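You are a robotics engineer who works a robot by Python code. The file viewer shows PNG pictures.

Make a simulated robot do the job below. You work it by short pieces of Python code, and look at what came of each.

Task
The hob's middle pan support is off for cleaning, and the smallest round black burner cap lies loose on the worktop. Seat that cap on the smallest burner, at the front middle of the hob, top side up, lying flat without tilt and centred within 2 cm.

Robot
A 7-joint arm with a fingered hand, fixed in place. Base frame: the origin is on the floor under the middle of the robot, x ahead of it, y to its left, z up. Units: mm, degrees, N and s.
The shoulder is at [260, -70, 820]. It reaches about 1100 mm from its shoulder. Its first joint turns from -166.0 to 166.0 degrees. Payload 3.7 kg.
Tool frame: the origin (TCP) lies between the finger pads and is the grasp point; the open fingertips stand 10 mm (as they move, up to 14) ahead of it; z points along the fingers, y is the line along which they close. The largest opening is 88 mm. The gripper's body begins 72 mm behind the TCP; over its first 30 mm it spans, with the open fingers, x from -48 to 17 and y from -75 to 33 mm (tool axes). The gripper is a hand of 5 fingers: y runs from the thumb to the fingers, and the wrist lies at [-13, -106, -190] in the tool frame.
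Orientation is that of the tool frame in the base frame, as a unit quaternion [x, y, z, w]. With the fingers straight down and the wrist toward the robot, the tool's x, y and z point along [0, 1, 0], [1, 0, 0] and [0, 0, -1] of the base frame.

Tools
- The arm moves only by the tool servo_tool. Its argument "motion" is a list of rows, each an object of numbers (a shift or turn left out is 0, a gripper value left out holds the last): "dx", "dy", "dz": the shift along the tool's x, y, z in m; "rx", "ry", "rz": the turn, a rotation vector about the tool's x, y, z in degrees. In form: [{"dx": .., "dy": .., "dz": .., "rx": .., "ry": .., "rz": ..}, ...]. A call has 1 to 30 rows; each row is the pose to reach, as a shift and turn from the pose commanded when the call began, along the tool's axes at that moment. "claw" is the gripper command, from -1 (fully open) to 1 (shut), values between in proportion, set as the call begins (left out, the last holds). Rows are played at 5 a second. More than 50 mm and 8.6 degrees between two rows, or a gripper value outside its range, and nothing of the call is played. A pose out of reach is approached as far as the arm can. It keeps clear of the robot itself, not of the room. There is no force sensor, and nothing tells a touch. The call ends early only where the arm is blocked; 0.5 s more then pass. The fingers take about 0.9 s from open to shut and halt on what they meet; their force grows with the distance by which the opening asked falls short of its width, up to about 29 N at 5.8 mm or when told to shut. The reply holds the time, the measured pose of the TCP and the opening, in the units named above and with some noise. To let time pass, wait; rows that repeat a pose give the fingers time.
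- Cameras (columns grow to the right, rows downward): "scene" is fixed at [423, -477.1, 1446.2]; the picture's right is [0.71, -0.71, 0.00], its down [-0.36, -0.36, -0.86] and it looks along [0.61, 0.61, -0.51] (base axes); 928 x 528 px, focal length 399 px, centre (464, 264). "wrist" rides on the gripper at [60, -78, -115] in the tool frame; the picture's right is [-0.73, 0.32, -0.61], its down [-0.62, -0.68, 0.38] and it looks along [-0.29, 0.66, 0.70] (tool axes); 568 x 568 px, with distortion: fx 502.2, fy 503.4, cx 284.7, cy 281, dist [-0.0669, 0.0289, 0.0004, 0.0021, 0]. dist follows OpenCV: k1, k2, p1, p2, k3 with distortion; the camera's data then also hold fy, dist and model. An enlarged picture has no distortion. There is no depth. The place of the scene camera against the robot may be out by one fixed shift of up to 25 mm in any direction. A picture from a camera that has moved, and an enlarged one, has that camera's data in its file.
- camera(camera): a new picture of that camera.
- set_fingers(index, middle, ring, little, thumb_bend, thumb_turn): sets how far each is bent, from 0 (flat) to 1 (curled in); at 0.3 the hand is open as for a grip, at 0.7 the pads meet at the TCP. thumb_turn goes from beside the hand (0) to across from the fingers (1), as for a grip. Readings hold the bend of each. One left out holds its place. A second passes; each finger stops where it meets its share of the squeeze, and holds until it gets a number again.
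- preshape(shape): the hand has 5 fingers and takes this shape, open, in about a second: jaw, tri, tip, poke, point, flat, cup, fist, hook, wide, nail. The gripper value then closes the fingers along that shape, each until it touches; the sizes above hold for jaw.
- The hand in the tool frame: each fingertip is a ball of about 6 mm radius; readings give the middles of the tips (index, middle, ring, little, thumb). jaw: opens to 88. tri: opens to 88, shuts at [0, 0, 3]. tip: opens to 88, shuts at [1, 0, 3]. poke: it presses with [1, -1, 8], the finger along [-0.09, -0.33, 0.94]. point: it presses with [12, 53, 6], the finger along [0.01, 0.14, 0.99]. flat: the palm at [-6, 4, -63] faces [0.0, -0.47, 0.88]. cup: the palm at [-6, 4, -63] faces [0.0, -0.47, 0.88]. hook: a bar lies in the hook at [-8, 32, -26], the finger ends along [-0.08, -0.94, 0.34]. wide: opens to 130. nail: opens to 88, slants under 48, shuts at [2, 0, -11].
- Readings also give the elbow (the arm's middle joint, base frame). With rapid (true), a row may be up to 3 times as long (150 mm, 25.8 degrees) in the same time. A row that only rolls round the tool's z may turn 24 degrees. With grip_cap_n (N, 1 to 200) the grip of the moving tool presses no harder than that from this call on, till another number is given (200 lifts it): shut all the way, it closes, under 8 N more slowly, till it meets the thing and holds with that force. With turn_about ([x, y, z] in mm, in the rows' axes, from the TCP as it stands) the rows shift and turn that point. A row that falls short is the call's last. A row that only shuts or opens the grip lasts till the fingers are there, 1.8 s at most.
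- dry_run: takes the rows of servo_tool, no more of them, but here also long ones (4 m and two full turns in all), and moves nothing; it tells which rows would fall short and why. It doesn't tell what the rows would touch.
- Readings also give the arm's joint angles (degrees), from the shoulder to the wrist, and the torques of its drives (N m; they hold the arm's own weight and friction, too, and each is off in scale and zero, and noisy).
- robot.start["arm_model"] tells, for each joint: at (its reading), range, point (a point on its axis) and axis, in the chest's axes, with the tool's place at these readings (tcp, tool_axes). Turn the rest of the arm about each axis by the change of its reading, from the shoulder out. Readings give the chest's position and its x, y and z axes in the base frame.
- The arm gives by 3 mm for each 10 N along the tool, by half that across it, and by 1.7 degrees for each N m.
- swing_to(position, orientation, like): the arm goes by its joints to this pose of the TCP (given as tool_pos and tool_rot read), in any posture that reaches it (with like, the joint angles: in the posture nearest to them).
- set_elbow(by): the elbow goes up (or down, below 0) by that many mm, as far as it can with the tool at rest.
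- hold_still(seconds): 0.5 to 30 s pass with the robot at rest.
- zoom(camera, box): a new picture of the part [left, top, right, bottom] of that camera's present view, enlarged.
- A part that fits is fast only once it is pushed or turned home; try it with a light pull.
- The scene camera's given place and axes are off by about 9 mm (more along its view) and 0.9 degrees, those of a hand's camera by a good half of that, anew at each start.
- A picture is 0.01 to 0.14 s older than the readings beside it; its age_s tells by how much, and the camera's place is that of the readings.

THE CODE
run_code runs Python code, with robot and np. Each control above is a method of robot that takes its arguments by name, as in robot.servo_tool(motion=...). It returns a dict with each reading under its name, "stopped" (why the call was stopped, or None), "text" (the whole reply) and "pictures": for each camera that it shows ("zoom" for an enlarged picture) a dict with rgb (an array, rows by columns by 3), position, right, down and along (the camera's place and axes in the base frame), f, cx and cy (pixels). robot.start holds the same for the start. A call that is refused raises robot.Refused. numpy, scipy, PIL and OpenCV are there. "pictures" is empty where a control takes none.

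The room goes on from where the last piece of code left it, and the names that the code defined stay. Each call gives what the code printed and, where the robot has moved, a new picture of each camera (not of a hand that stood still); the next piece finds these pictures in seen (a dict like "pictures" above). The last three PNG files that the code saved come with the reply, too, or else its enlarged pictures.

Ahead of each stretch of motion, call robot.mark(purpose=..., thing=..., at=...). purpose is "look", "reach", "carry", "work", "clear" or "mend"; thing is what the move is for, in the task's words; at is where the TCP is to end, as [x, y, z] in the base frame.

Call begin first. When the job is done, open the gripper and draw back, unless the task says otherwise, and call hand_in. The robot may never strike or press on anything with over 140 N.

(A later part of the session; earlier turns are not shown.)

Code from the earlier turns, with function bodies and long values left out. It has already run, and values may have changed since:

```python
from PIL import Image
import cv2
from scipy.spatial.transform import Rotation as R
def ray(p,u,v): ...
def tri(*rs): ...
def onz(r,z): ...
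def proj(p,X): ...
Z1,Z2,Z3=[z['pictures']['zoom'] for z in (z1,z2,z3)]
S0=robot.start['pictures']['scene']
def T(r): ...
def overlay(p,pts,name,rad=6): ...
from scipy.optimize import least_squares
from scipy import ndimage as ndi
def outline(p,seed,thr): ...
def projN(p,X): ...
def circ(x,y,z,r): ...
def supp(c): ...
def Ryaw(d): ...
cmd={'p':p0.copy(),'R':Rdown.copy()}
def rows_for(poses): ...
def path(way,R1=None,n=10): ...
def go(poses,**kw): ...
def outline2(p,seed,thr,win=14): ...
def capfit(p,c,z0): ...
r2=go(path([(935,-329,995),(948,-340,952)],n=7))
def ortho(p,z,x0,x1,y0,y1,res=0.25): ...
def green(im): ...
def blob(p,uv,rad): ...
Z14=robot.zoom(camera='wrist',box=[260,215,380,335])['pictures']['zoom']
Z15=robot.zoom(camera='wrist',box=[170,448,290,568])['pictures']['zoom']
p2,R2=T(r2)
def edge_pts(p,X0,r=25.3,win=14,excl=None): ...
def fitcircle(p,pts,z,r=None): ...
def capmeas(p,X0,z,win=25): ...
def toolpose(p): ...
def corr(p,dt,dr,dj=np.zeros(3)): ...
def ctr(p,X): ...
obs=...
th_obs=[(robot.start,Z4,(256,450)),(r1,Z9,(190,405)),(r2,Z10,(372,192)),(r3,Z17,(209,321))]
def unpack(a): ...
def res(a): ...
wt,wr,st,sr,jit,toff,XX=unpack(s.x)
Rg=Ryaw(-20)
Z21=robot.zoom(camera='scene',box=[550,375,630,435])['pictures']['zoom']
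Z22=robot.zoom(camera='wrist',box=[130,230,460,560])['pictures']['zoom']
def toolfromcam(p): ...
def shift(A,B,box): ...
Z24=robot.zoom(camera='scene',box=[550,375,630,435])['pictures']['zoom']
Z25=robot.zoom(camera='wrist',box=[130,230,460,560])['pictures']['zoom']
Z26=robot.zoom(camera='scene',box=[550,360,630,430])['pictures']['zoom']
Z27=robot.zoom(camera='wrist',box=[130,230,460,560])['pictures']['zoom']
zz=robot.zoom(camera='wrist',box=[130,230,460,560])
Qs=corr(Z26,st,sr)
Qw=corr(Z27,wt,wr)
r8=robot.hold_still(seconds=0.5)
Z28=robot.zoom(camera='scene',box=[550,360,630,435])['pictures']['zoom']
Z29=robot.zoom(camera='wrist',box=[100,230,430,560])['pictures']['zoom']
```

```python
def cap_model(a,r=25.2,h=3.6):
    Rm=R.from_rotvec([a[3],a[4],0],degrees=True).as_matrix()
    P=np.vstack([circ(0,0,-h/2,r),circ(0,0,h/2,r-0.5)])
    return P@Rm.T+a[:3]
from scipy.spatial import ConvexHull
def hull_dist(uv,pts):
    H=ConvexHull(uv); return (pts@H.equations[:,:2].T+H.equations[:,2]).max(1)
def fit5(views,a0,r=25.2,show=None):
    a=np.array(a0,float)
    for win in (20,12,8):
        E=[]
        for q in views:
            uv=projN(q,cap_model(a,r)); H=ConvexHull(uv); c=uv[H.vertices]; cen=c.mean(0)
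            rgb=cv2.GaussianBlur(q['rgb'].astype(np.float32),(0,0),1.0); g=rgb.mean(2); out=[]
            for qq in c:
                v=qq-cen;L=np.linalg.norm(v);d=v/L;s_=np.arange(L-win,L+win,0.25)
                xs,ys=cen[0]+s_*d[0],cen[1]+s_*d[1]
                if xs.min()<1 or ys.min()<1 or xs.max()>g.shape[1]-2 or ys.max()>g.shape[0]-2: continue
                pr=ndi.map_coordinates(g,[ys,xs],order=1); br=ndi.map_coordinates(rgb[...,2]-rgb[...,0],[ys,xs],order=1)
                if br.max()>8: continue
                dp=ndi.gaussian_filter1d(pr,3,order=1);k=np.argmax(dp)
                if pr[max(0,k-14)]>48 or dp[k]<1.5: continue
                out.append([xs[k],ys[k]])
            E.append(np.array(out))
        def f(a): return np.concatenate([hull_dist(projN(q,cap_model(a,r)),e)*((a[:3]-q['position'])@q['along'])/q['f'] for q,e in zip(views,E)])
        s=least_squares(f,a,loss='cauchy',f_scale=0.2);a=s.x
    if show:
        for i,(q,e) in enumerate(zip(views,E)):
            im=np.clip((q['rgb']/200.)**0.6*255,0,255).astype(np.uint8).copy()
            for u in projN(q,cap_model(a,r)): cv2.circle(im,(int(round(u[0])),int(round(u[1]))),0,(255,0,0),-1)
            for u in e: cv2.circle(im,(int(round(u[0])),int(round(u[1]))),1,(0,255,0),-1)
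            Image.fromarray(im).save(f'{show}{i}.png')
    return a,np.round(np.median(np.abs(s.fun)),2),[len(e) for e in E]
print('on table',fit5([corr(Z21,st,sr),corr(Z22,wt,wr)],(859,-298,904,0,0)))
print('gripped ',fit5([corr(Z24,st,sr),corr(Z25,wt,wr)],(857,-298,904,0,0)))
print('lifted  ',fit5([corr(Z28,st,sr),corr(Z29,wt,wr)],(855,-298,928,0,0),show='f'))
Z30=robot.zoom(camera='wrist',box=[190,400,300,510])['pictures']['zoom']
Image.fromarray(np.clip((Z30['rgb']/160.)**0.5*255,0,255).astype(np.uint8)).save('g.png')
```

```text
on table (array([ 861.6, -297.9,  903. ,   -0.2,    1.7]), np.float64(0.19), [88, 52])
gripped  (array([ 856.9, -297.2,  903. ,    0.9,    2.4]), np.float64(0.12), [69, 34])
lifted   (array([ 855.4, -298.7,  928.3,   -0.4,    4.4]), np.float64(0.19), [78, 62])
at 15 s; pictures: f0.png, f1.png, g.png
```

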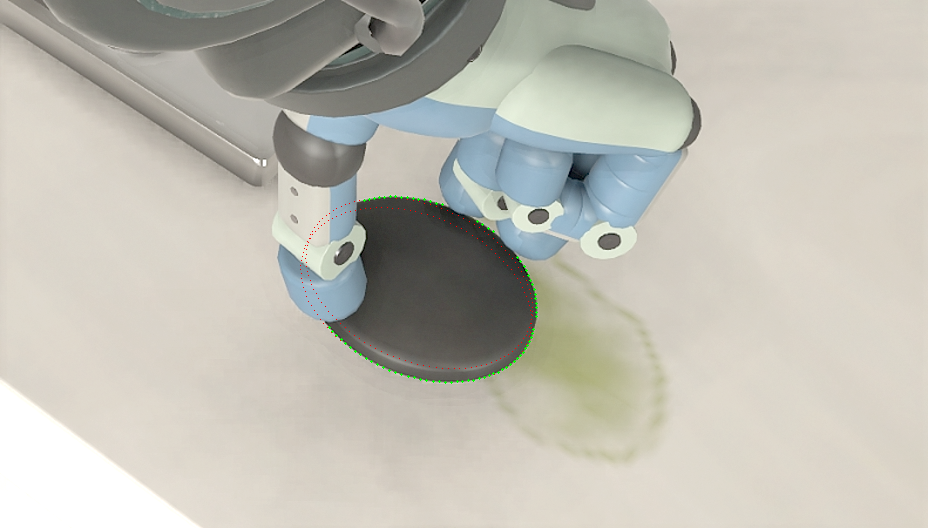

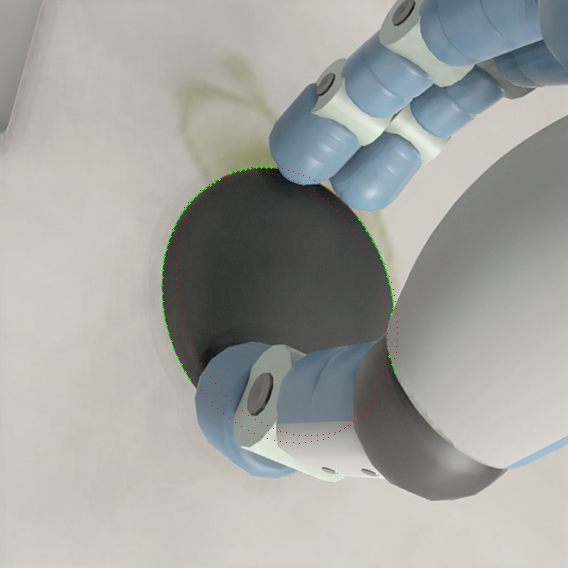

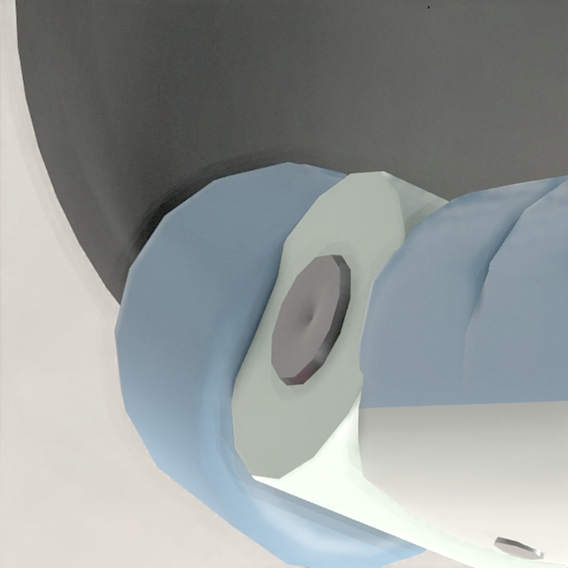

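```python
Sc=corr(S0,st,sr)
print('pan rim',[onz(ray(Sc,*uv),995) for uv in ((420,228),(470,207),(362,208),(400,186))])
Zc=corr(Z2,st,sr);Pb=onz(ray(Zc,582,412),912);print('post base',Pb,[(z,proj(Zc,(Pb[0],Pb[1],z))) for z in (945,950,955,960)])
robot.mark(purpose='carry',thing='smallest burner cap',at=[1018,95,975])
poses=path([(866,-278,972),(900,-150,995),(965,20,995),(1018,95,975)],n=20)
print(np.array([p for p,_ in poses]))
r9=go(poses)
W4=robot.camera(camera='wrist')['pictures']['wrist']
uv=proj(corr(W4,wt,wr),(1040,123,925));print(uv)
x0=int(np.clip(uv[0]-110,0,348));y0=int(np.clip(uv[1]-110,0,348))
Z31=robot.zoom(camera='wrist',box=[x0,y0,x0+220,y0+220])['pictures']['zoom']
```

```text
pan rim [array([976.4, 247.5, 995. ]), array([1159.1,  252.2,  995. ]), array([940.6, 455.4, 995. ]), array([1119. ,  519.9,  995. ])]
post base [1039.6    1.9  912. ] [(945, array([587.4, 342.3])), (950, array([588.3, 331.5])), (955, array([589.1, 320.6])), (960, array([590. , 309.7]))]
[[ 861.5 -293.1  951.1]
 [ 863.8 -285.6  964.7]
 [ 867.  -274.6  973.6]
 [ 871.2 -258.7  979.6]
 [ 876.5 -237.7  985.3]
 [ 882.9 -212.3  990. ]
 [ 890.2 -184.2  993.4]
 [ 898.2 -155.8  994.9]
 [ 906.7 -128.5  995. ]
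 [ 915.8 -100.6  995. ]
 [ 925.4  -72.7  995. ]
 [ 935.6  -45.5  995. ]
 [ 946.2  -19.6  995. ]
 [ 957.1    4.4  995. ]
 [ 968.3   26.   994.8]
 [ 979.9   45.1  992. ]
 [ 991.5   61.7  987.4]
 [1002.1   75.6  982.5]
 [1011.1   86.7  978.2]
 [1018.    95.   975. ]]
time: 20.4
tool_pos: [1017.9, 96.6, 975.5]
tool_rot: [0.819, 0.573, 0.001, 0.002]
opening: 31.9
shape: tri
bend: [0.56, 0.53, 1.0, 1.0, 0.56, 1.0]
fingertips: [[7.1, 20.4, 4.0], [-6.8, 25.3, 3.6], [-20.9, -3.8, -55.0], [-31.3, -5.1, -58.5], [-0.5, -24.3, 1.8]]
joint angles: [-22.6, 29.7, -10.1, 71.8, -20.5, 49.3, 44.5]
joint torques: [0.8, -27.42, -0.6, -11.57, -0.47, -0.72, -0.08]
elbow: [507.2, 28.3, 1206.9]
joints allow a turn about the tool's z of: [80.0, -130.0]
chest position: [261.4, -0.5, 818.5]
chest axes: [[1.0, 0.0, -0.0013], [0.0, 1.0, -0.0001], [0.0013, 0.0001, 1.0]]
stopped None cmd [1018.   95.  975.]
[143.9 340.3]
at 20 s; pictures: scene, wrist, 063_zoom.png
```

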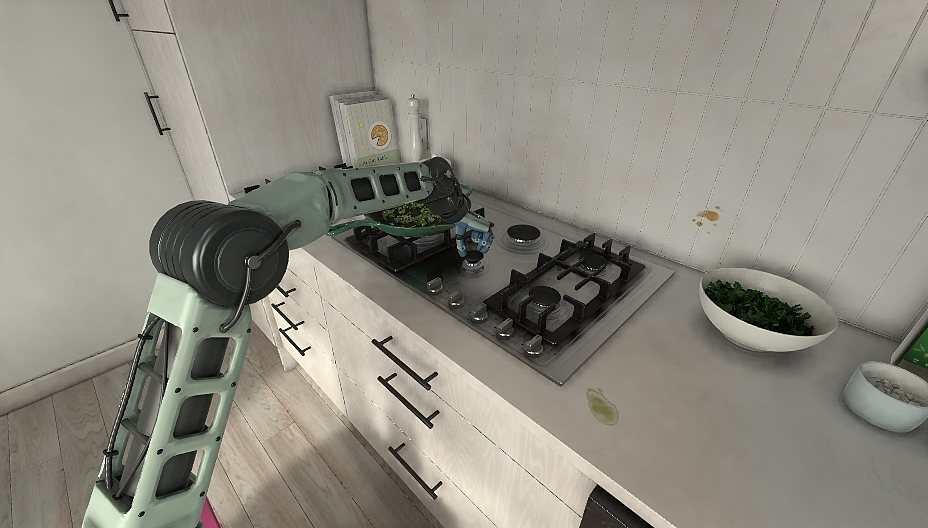

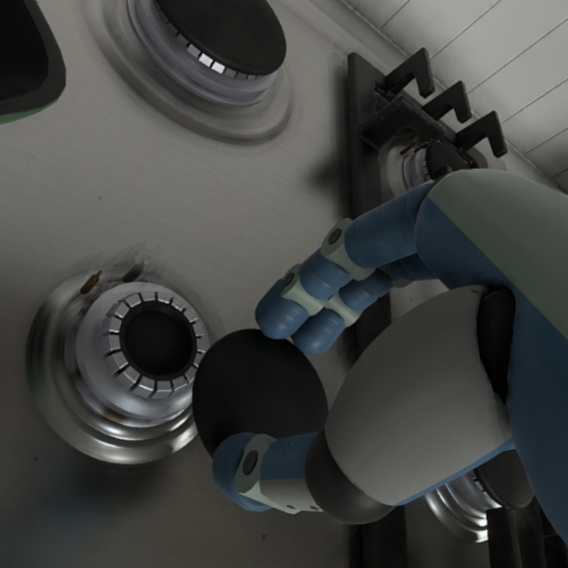

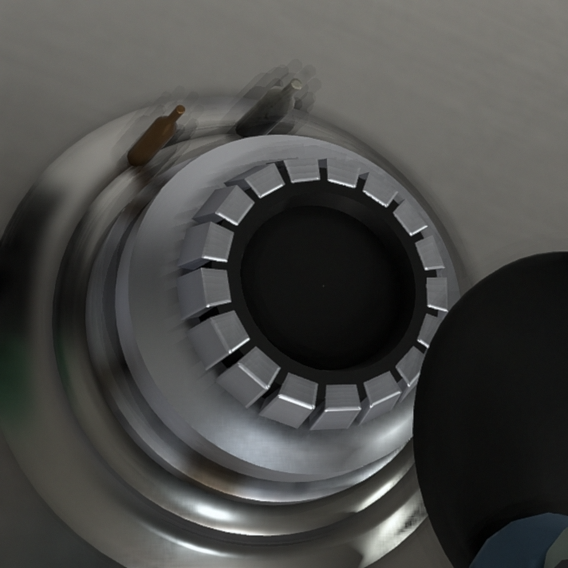

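```python
Z32=robot.zoom(camera='scene',box=[420,215,530,290])['pictures']['zoom']
Z33=robot.zoom(camera='wrist',box=[100,230,430,560])['pictures']['zoom']
ring31=[(228,268),(236,228),(255,200),(288,182),(330,183),(365,192),(395,210),(416,238),(426,275),(425,310),(415,345),(360,384),(320,383),(280,367),(250,340),(232,305)]
Q31=corr(Z31,wt,wr)
for z in (920,925,930): print(z,fitcircle(Q31,ring31,z))
im=cv2.resize(Z2['rgb'][215:355,280:450],None,fx=5,fy=5,interpolation=cv2.INTER_CUBIC);Image.fromarray(im).save('a.png')
im=cv2.resize(Z3['rgb'][50:250,170:350],None,fx=4,fy=4,interpolation=cv2.INTER_CUBIC);Image.fromarray(im).save('b.png')
Image.fromarray(Z32['rgb']).save('c.png')
Q3=corr(Z3,wt,wr,jit[0]);Q2=corr(Z2,st,sr)
print('tip1',tri(ray(Q31,181,108),ray(Q3,235,61),ray(Q2,352,234)),tri(ray(Q31,181,108),ray(Q3,235,61)))
print('tip2',tri(ray(Q31,297,85),ray(Q3,277,87),ray(Q2,396,238)),tri(ray(Q31,297,85),ray(Q3,277,87)))
print('cap move in hand',shift(Z29,Z33,(215,200,400,340)))
```

```text
920 (array([1044.8,  115.1,   16.3]), 16, np.float64(0.13))
925 (array([1042.4,  117.1,   15.8]), 16, np.float64(0.13))
930 (array([1040.1,  119. ,   15.3]), 16, np.float64(0.13))
tip1 (array([1057.8,  147.2,  926.3]), [np.float64(2.8056324219738786), np.float64(2.2602519329921162), np.float64(0.6817473573371612)]) (array([1058.7,  147.1,  925.9]), [np.float64(2.508718550325288), np.float64(2.508718550325318)])
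tip2 (array([1069. ,  131.9,  925.9]), [np.float64(2.879270222213614), np.float64(2.6769928927744338), np.float64(0.27323759672620107)]) (array([1069.3,  131.9,  925.8]), [np.float64(2.775243984674506), np.float64(2.7752439846745833)])
cap move in hand (array([0.3, 0.9], dtype=float32), 0.974)
at 20 s; pictures: a.png, b.png, c.png
```

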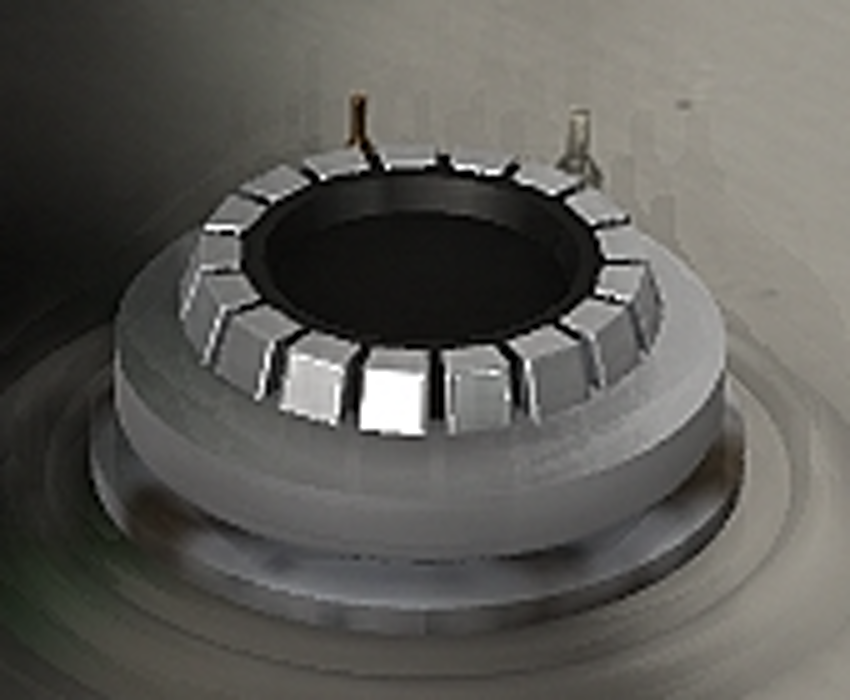

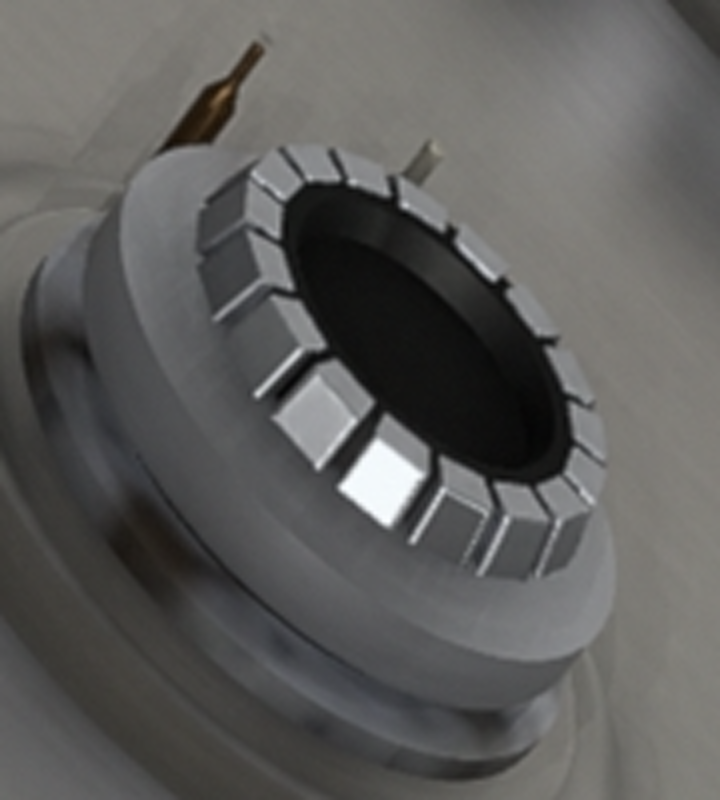

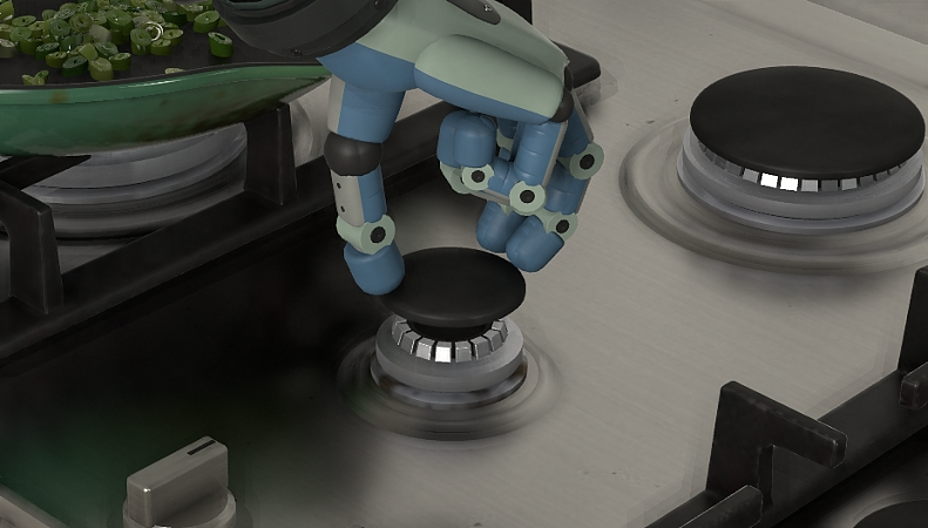

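```python
def centre_px(p,X0,z):
    a=capmeas(p,X0,z,14);return proj(p,(a[0][0],a[0][1],z)),a
a9,e,n=fit5([corr(Z32,st,sr),corr(Z33,wt,wr)],(1014.7,95,964,0,4));print(a9,e,n)
Qs=corr(Z32,st,sr);Qw=corr(Z33,wt,wr)
hs,aa=centre_px(Qs,onz(ray(Qs,451,288),964),964);print(hs,aa)
hw=proj(corr(Z29,wt,wr),(855.4,-298.7,928.3));hw=(hw-[Z29['cx'],Z29['cy']])/Z29['f']*Z33['f']+[Z33['cx'],Z33['cy']]+np.array([.3,.9]);print(hw)
hs0=proj(corr(Z28,st,sr),(855.4,-298.7,928.3));hw0=proj(corr(Z29,wt,wr),(855.4,-298.7,928.3))
rc=fitcircle(Z31,ring31,926)[0];b31=proj(Z31,(rc[0],rc[1],926))
obs2=[o for o in obs]+[('burner',Z31,'w',4,b31,.4),('tip',Z31,'w',4,(181,108),.5),('tip2',Z31,'w',4,(297,85),.5),('tip2',Z3,'w',0,(278,87),.7),('tip2',Z2,'s',None,(396,237.5),.7),
 ('held',Z32,'s',None,hs,.7),('held',Z33,'w',4,hw,.5),('held0',Z28,'s',None,hs0,.7),('held0',Z29,'w',5,hw0,.5)]
names2=sorted({o[0] for o in obs2})
X02={n:tri(*[ray(o[1],*o[4]) for o in obs2 if o[0]==n])[0] for n in names2}
def unpack2(a): return a[0:3],a[3:6],a[6:9],a[9:12],a[12:30].reshape(6,3),a[30:33],a[33:36],dict(zip(names2,a[36:].reshape(-1,3)))
def res2(a):
    wt,wr,st,sr,jit,toff,hc,X=unpack2(a); out=[wt/3,wr/.35,st/13,sr/.55,jit.ravel()/1.3]
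    for n,p,k,j,uv,sg in obs2:
        q=corr(p,wt,wr,jit[j]) if k=='w' else corr(p,st,sr)
        if k=='w' and j==0: sg*=2
        d=(X[n]-q['position'])@q['along']; out.append((proj(q,X[n])-uv)*d/p['f']/sg)
    for r_,p,uv in th_obs:
        pp,Rm=T(r_);P=pp+Rm@(np.array(r_['fingertips'][4])+toff);q=corr(p,st,sr);d=(P-q['position'])@q['along']
        out.append((proj(q,P)-uv)*d/p['f']/1.5)
    out.append((toff-[0,-3,-1])/[.7,2,2])
    out.append([(X['cap1'][2]-X['cap2'][2])/.3,(X['cap1'][2]-X['blob'][2]-3)/1.5,(X['blob'][2]-900)/1])
    q=corr(Z14,wt,wr,jit[2])
    for i,uv in ((0,(178,283)),(1,(316,402))):
        P=p2+R2@(np.array(r2['fingertips'][i])+[0,.7,0]);out.append((proj(q,P)-uv)*178/Z14['f']/1.2)
    q=corr(Z15,wt,wr,jit[2]);P=p2+R2@(np.array(r2['fingertips'][4])+toff);out.append((proj(q,P)-(255,378))*125/Z15['f']/1.2)
    for n,p,j in (('held',Z33,4),('held0',Z29,5)):
        q=corr(p,wt,wr,jit[j]);Rc=toolpose(q)[1];out.append((Rc.T@(X[n]-q['position'])-hc)/.3)
    return np.concatenate(out)
a0=np.r_[np.zeros(33),-8,35,155,np.concatenate([X02[n] for n in names2])]
s=least_squares(res2,a0);wt2,wr2,st2,sr2,jit2,toff2,hc,X2=unpack2(s.x)
C=np.linalg.inv(s.jac.T@s.jac);sd=np.sqrt(np.diag(C))
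print('chi2',2*s.cost,len(s.fun)-len(a0));print(wt2,wr2,st2,sr2,toff2,hc);print(jit2)
for n in names2: print(n,X2[n],unpack2(sd)[7][n])
i,j=36+3*names2.index('burner'),36+3*names2.index('held');D=np.zeros((3,len(a0)));D[:,i:i+3]=np.eye(3);D[:,j:j+3]=-np.eye(3)
print('burner-held',X2['burner']-X2['held'],np.sqrt(np.diag(D@C@D.T)))
```

```text
[1014.    94.1  964.5   -0.     4. ] 0.12 [32, 58]
[448.9 285.7] (array([1011.4,   96.7,   26.3]), 62, np.float64(0.33))
[290.1 295. ]
chi2 15.101350570058747 46
[-1.  -0.4  1. ] [0.3 0.3 0.4] [-10.7   3.6   9.7] [-0.6  0.  -0.3] [-0.3 -3.5 -0.3] [ -5.5  38.1 154.7]
[[ 0.3 -0.2  0.5]
 [ 0.1  1.  -0.4]
 [ 1.2 -0.6  0.2]
 [-0.4 -0.4 -0.1]
 [-0.7  1.1 -0.1]
 [-0.1 -0.7 -0.3]]
blob [ 917.2 -299.1  900.4] [1.2 1.  0.9]
burner [1039.6  120.   928.5] [1.9 1.6 2. ]
cap1 [ 949.  -337.8  902.9] [1.4 1.1 1.1]
cap2 [ 860.4 -298.4  902.9] [1.4 1.  1.1]
corner [ 876.9 -247.7  906. ] [1.9 1.4 2.8]
dot [927.   94.1 903.3] [2.4 2.1 2.4]
h1 [771.2 180.6 794.6] [5.7 7.2 8.6]
held [1013.4   95.3  963.3] [1.8 1.5 1.7]
held0 [ 854.8 -299.   927.5] [1.7 1.1 1.7]
k1 [920.3 117.7 930.7] [2.4 2.1 2.4]
k2 [920.8  47.7 930.7] [2.3 1.9 2.2]
stain [1451.7 -268.  1045.5] [13.   3.5  5.4]
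tip [1059.   145.9  925.7] [2.1 1.7 2.3]
tip2 [1070.1  130.3  925.5] [2.1 1.7 2.2]
burner-held [ 26.2  24.7 -34.8] [0.7 0.7 1.1]
at 20 s; pictures: none, as the robot has not moved
```

```python
cap_off=np.array([-4.2,-0.8,-11.3])   # cap middle from the TCP, base axes
Rt=R.from_euler('y',-2.5,degrees=True).as_matrix()
tgt=np.array([1018,95,975.])+np.array([26.2,24.7,-31.8])+cap_off-Rt@cap_off
print(tgt)
robot.mark(purpose='carry',thing='smallest burner cap',at=[float(v) for v in tgt])
st_=cmd['p'].copy();poses=[]
for u,w in ((.12,.02),(.38,.12),(.66,.28),(.88,.46),(.98,.64),(1,.79),(1,.9),(1,.97),(1,1)):
    p=st_+(tgt-st_)*[u,u,w];poses.append((p,R.from_euler('y',-2.5*u,degrees=True).as_matrix()@Rg))
r10=go(poses)
Z34=robot.zoom(camera='scene',box=[435,235,515,285])['pictures']['zoom']
Z35=robot.zoom(camera='wrist',box=[100,230,430,560])['pictures']['zoom']
print('cap move in hand',shift(Z33,Z35,(215,200,400,340)))
```

```text
[1043.7  119.7  943.4]
time: 22.3
tool_pos: [1043.1, 120.4, 944.2]
tool_rot: [0.819, 0.574, 0.016, 0.012]
opening: 31.9
shape: tri
bend: [0.56, 0.53, 1.0, 1.0, 0.56, 1.0]
fingertips: [[7.1, 20.4, 4.0], [-6.8, 25.3, 3.6], [-20.9, -3.8, -55.0], [-31.3, -5.1, -58.5], [-0.5, -24.3, 1.8]]
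joint angles: [-24.3, 33.9, -11.2, 69.7, -21.9, 46.1, 47.9]
joint torques: [0.0, -29.38, -1.35, -11.46, -0.58, -0.71, -0.04]
elbow: [532.7, 43.5, 1182.3]
joints allow a turn about the tool's z of: [70.0, -120.0]
chest position: [261.4, -0.5, 818.5]
chest axes: [[1.0, 0.0, -0.0013], [0.0, 1.0, -0.0001], [0.0013, 0.0001, 1.0]]
stopped None cmd [1043.7  119.7  943.4]
cap move in hand (array([ 0.1, -0. ], dtype=float32), 0.993)
at 22 s; pictures: scene, wrist, 068_zoom.png, 069_zoom.png
```

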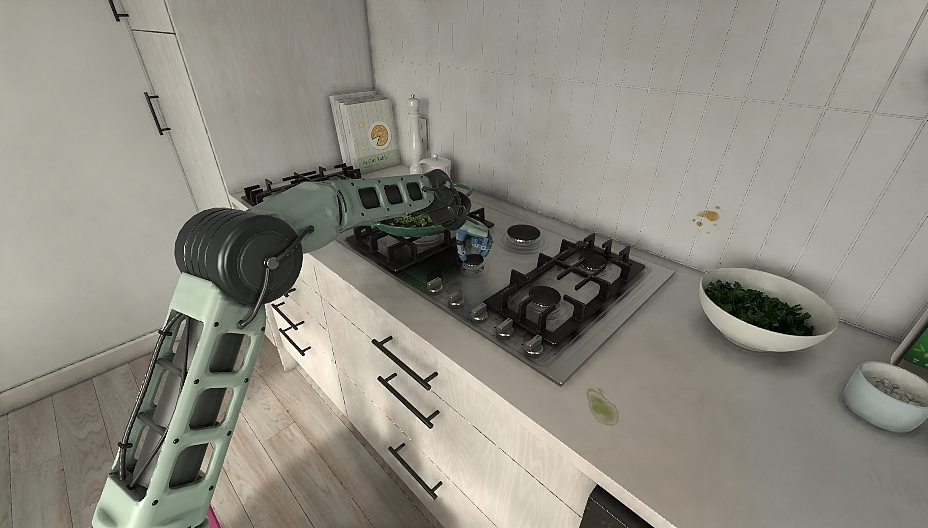

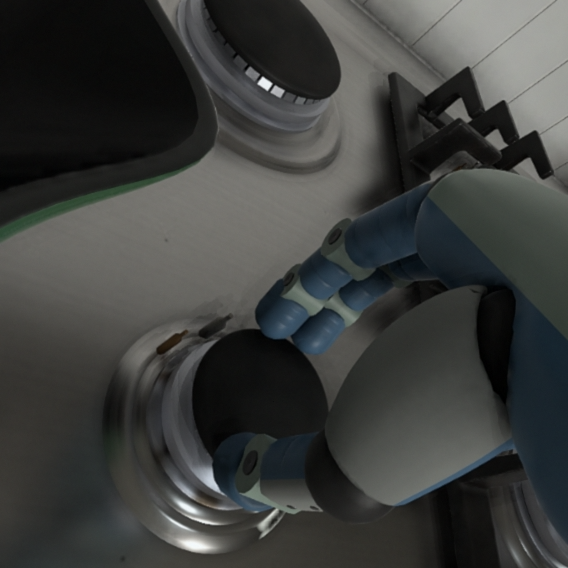

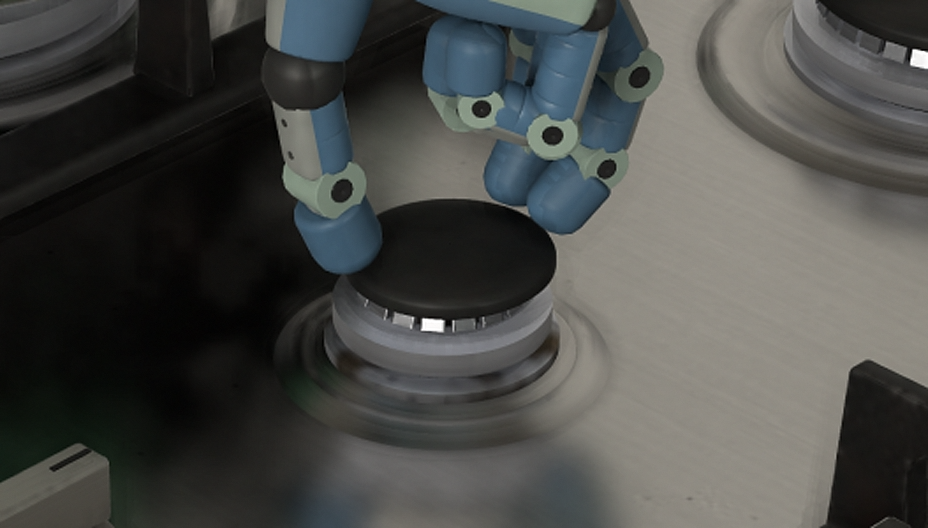

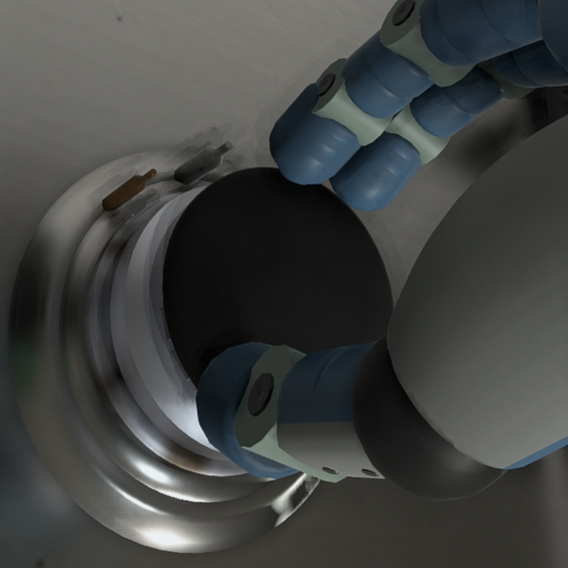

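```python
Qs=corr(Z34,st2,sr2);Qw=corr(Z35,wt2,wr2)
print('crown in scene',proj(Qs,X2['burner']),'seated mid',proj(Qs,X2['burner']+[0,0,2.7]))
hs2,aa=centre_px(Qs,onz(ray(Qs,446,259),933),933);print('cap in scene',hs2,aa)
Z36=robot.zoom(camera='wrist',box=[140,290,260,410])['pictures']['zoom']
Q36=corr(Z36,wt2,wr2)
print(proj(Qw,X2['tip']),proj(Qw,X2['tip2']))
capw=Qw['position']+toolpose(Qw)[1]@hc;print('cap by wrist pose',capw,capw-X2['burner'])
def f(d):
    q=dict(Qw);q['position']=Qw['position']+d
    c=q['position']+toolpose(q)[1]@hc
    return np.r_[(proj(q,X2['tip'])-(156,172))*170/q['f']/.4,(proj(q,X2['tip2'])-(231,145))*170/q['f']/.4,(proj(Qs,c)-hs2)*990/Qs['f']/.4,d/2]
s_=least_squares(f,np.zeros(3));print(s_.x,s_.fun,'cap-burner',capw+s_.x-X2['burner'])
```

```text
crown in scene [442.5 267.5] seated mid [442.7 257.7]
cap in scene [444.6 257.6] (array([1037.8,  117.6,   26.6]), 78, np.float64(0.41))
[146.6 171.1] [222.7 145.7]
cap by wrist pose [1039.9  117.6  933.4] [ 0.3 -2.3  4.8]
[-0.1  1.3 -1.3] [ 0.2 -0.9  0.4 -0.1  1.  -1.  -0.1  0.7 -0.7] cap-burner [ 0.2 -1.   3.5]
at 22 s; pictures: 071_zoom.png
```

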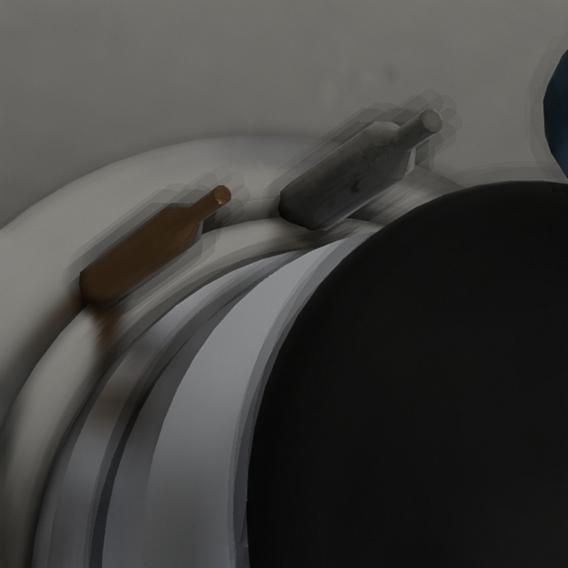

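```python
Rp=cmd['R']
robot.mark(purpose='carry',thing='smallest burner cap',at=[1043.6,120.3,941.5])
r11=go([(np.array((1043.6,120.2,942.3)),Rp),(np.array((1043.6,120.3,941.5)),Rp)])
Z37=robot.zoom(camera='scene',box=[435,235,515,285])['pictures']['zoom']
Z38=robot.zoom(camera='wrist',box=[100,230,430,560])['pictures']['zoom']
print('cap in hand',shift(Z35,Z38,(215,200,400,340)),'cap in scene',shift(Z34,Z37,(385,215,570,300)),'hand in scene',shift(Z34,Z37,(420,20,670,180)))
```

```text
time: 23.0
tool_pos: [1042.8, 118.9, 944.7]
tool_rot: [0.819, 0.574, 0.015, 0.012]
opening: 31.9
shape: tri
bend: [0.56, 0.52, 1.0, 1.0, 0.56, 1.0]
fingertips: [[7.1, 20.4, 4.0], [-6.8, 25.3, 3.6], [-20.9, -3.8, -55.0], [-31.3, -5.1, -58.5], [-1.3, -22.6, 2.3]]
joint angles: [-24.4, 33.8, -11.2, 69.9, -21.9, 46.0, 48.0]
joint torques: [0.14, -27.11, -0.54, -9.79, -0.31, -0.13, -0.06]
elbow: [530.1, 43.9, 1183.8]
joints allow a turn about the tool's z of: [70.0, -130.0]
chest position: [261.3, -0.5, 818.5]
chest axes: [[1.0, 0.0, -0.0012], [0.0, 1.0, -0.0001], [0.0012, 0.0001, 1.0]]
stopped None cmd [1043.6  120.3  941.5]
cap in hand (array([-0.5, -0.7], dtype=float32), 0.999) cap in scene (array([-1.7,  2.5], dtype=float32), 0.993) hand in scene (array([-2.6,  2.2], dtype=float32), 0.994)
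at 23 s; pictures: scene, wrist, 073_zoom.png, 074_zoom.png
```

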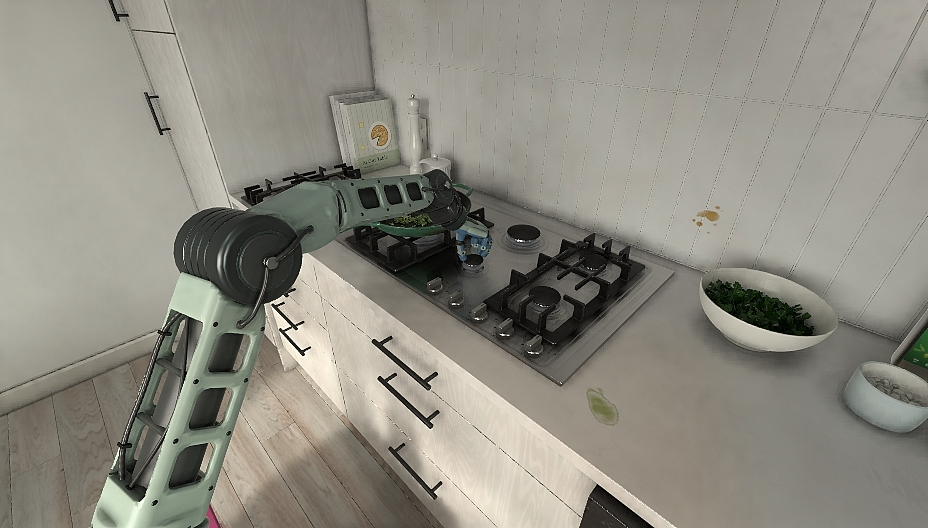

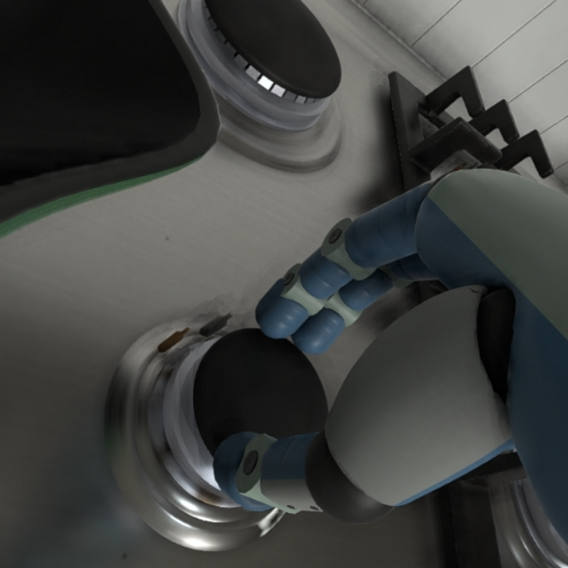

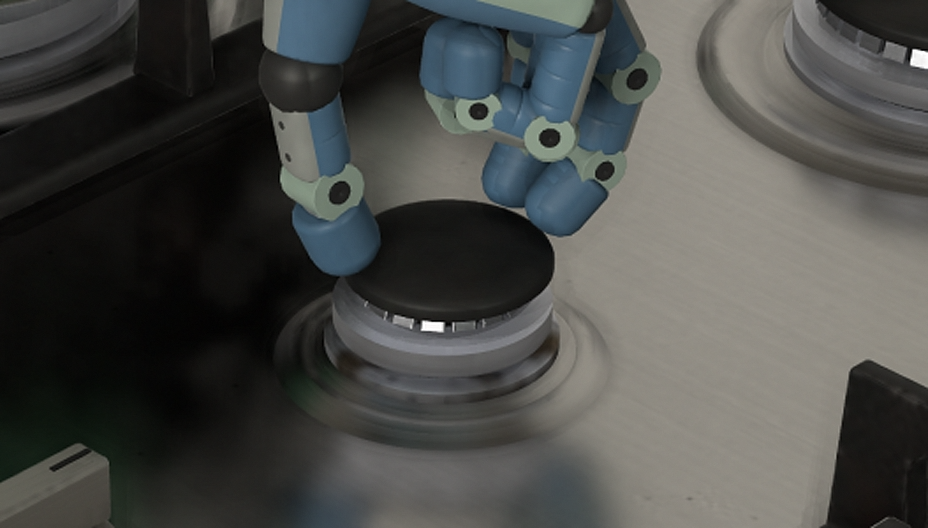

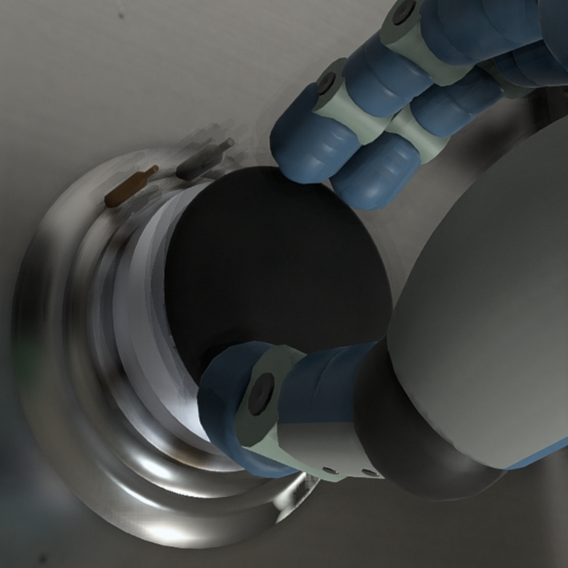

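```python
robot.mark(purpose='clear',thing='smallest burner cap',at=[985,85,1030])
pts=[(1043.6,120.3,942.8),(1043.6,120.3,943.3),(1043.6,120.3,944),(1043.6,120.3,948),(1043,120,958),(1039,117.5,974),(1029,111.5,992),(1014,102.5,1009),(999,93.5,1021),(989,87.5,1028),(985,85,1030)]
r12=go([(np.array(p,float),Rp) for p in pts],claw=-0.7)
Z39=robot.zoom(camera='scene',box=[435,235,515,285])['pictures']['zoom']
W5=robot.camera(camera='wrist')['pictures']['wrist']
uv=proj(corr(W5,wt2,wr2),X2['burner']);x0=int(np.clip(uv[0]-100,0,368));y0=int(np.clip(uv[1]-100,0,368))
Z40=robot.zoom(camera='wrist',box=[x0,y0,x0+200,y0+200])['pictures']['zoom']
```

```text
time: 25.5
tool_pos: [982.9, 85.6, 1030.7]
tool_rot: [0.819, 0.574, 0.017, 0.013]
opening: 74.7
shape: tri
bend: [0.37, 0.36, 0.95, 0.96, 0.36, 0.98]
fingertips: [[6.9, 43.1, 3.6], [-7.1, 43.0, 2.7], [-21.1, -6.5, -47.3], [-30.9, -7.2, -51.7], [-0.5, -43.7, 3.5]]
joint angles: [-23.8, 23.4, -11.0, 74.7, -21.5, 50.7, 44.2]
joint torques: [0.69, -24.02, -0.17, -11.84, -0.39, -0.51, -0.1]
elbow: [468.9, 11.7, 1233.1]
joints allow a turn about the tool's z of: [80.0, -140.0]
chest position: [261.3, -0.6, 818.5]
chest axes: [[1.0, 0.0, -0.0012], [0.0, 1.0, 0.0], [0.0012, 0.0, 1.0]]
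stopped None cmd [ 985.   85. 1030.]
at 26 s; pictures: scene, wrist, 077_zoom.png, 079_zoom.png
```

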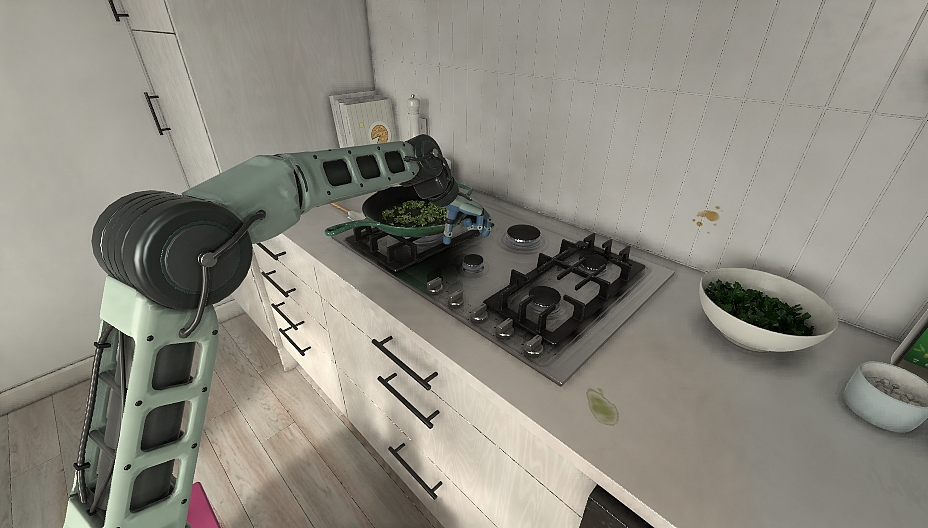

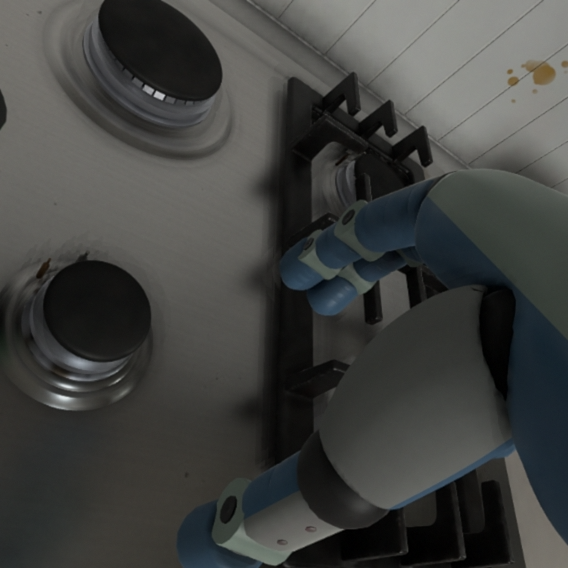

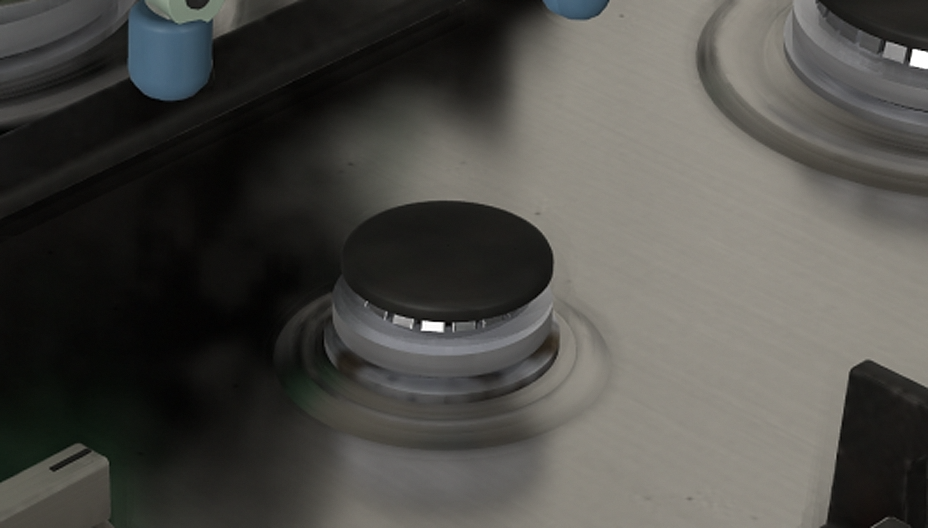

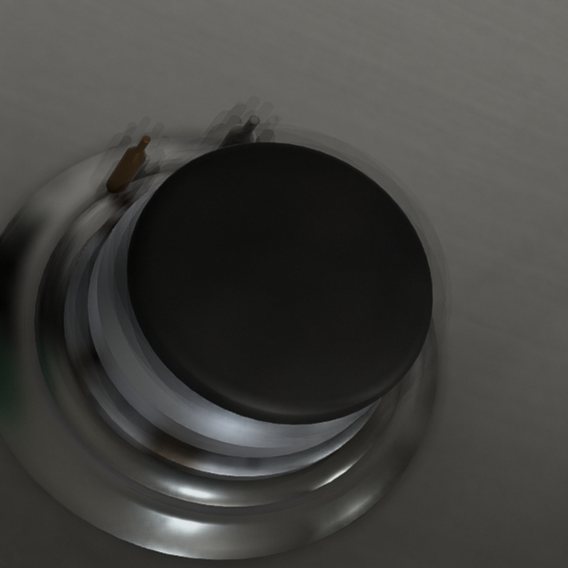

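```python
a,e,n=fit5([corr(Z39,st2,sr2),corr(Z40,wt2,wr2)],(1040,119.5,931,0,0),show='f')
print(a,e,n,'offset from crown',a[:3]-X2['burner'])
print('ref, flat on worktop',fit5([corr(Z21,st2,sr2),corr(Z22,wt2,wr2)],(860,-298,903,0,0)))
Sn=robot.camera(camera='scene')['pictures']['scene']
cr=lambda S:cv2.resize(S['rgb'][160:390,300:700],None,fx=2.2,fy=2.2,interpolation=cv2.INTER_CUBIC)
Image.fromarray(np.vstack([cr(S0),cr(Sn)])).save('g.png')
```

```text
[1039.7  117.6  932.    -0.9   -1.1] 0.16 [103, 85] offset from crown [ 0.  -2.4  3.4]
ref, flat on worktop (array([ 861.5, -298.3,  901.7,   -0.2,    1.5]), np.float64(0.18), [87, 52])
at 26 s; pictures: f0.png, f1.png, g.png
```

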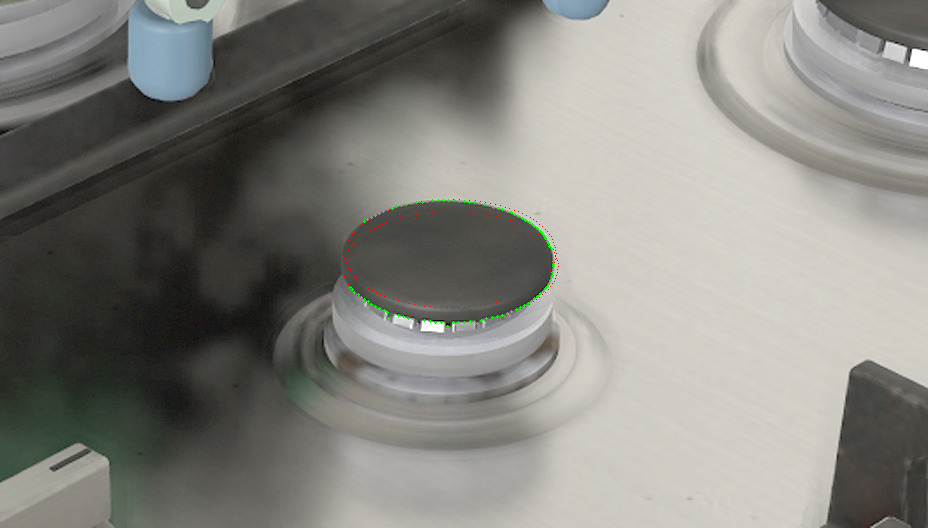

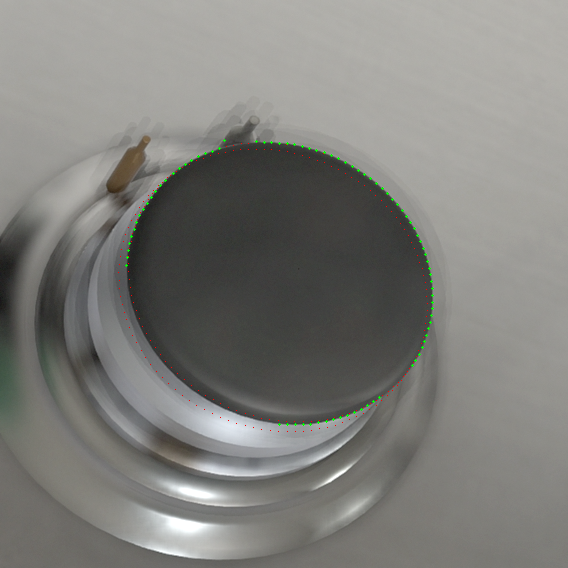

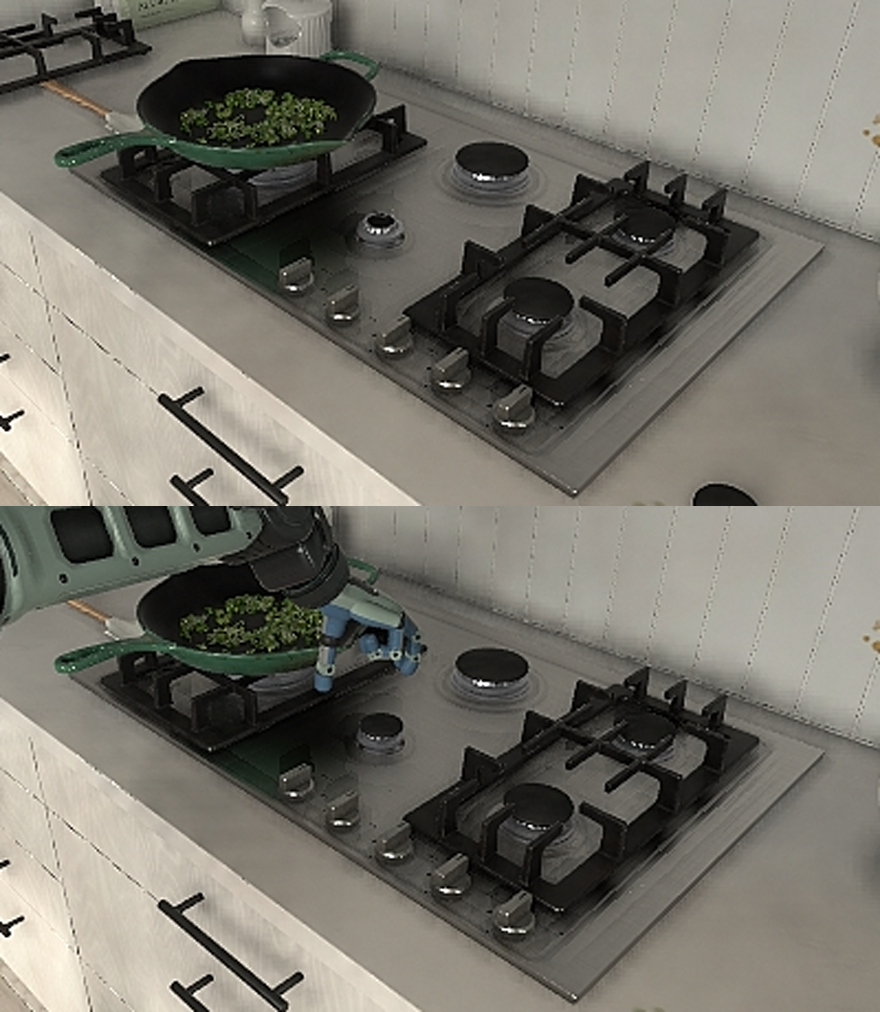

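Request:
hand_in()

```text
Handed in.
```

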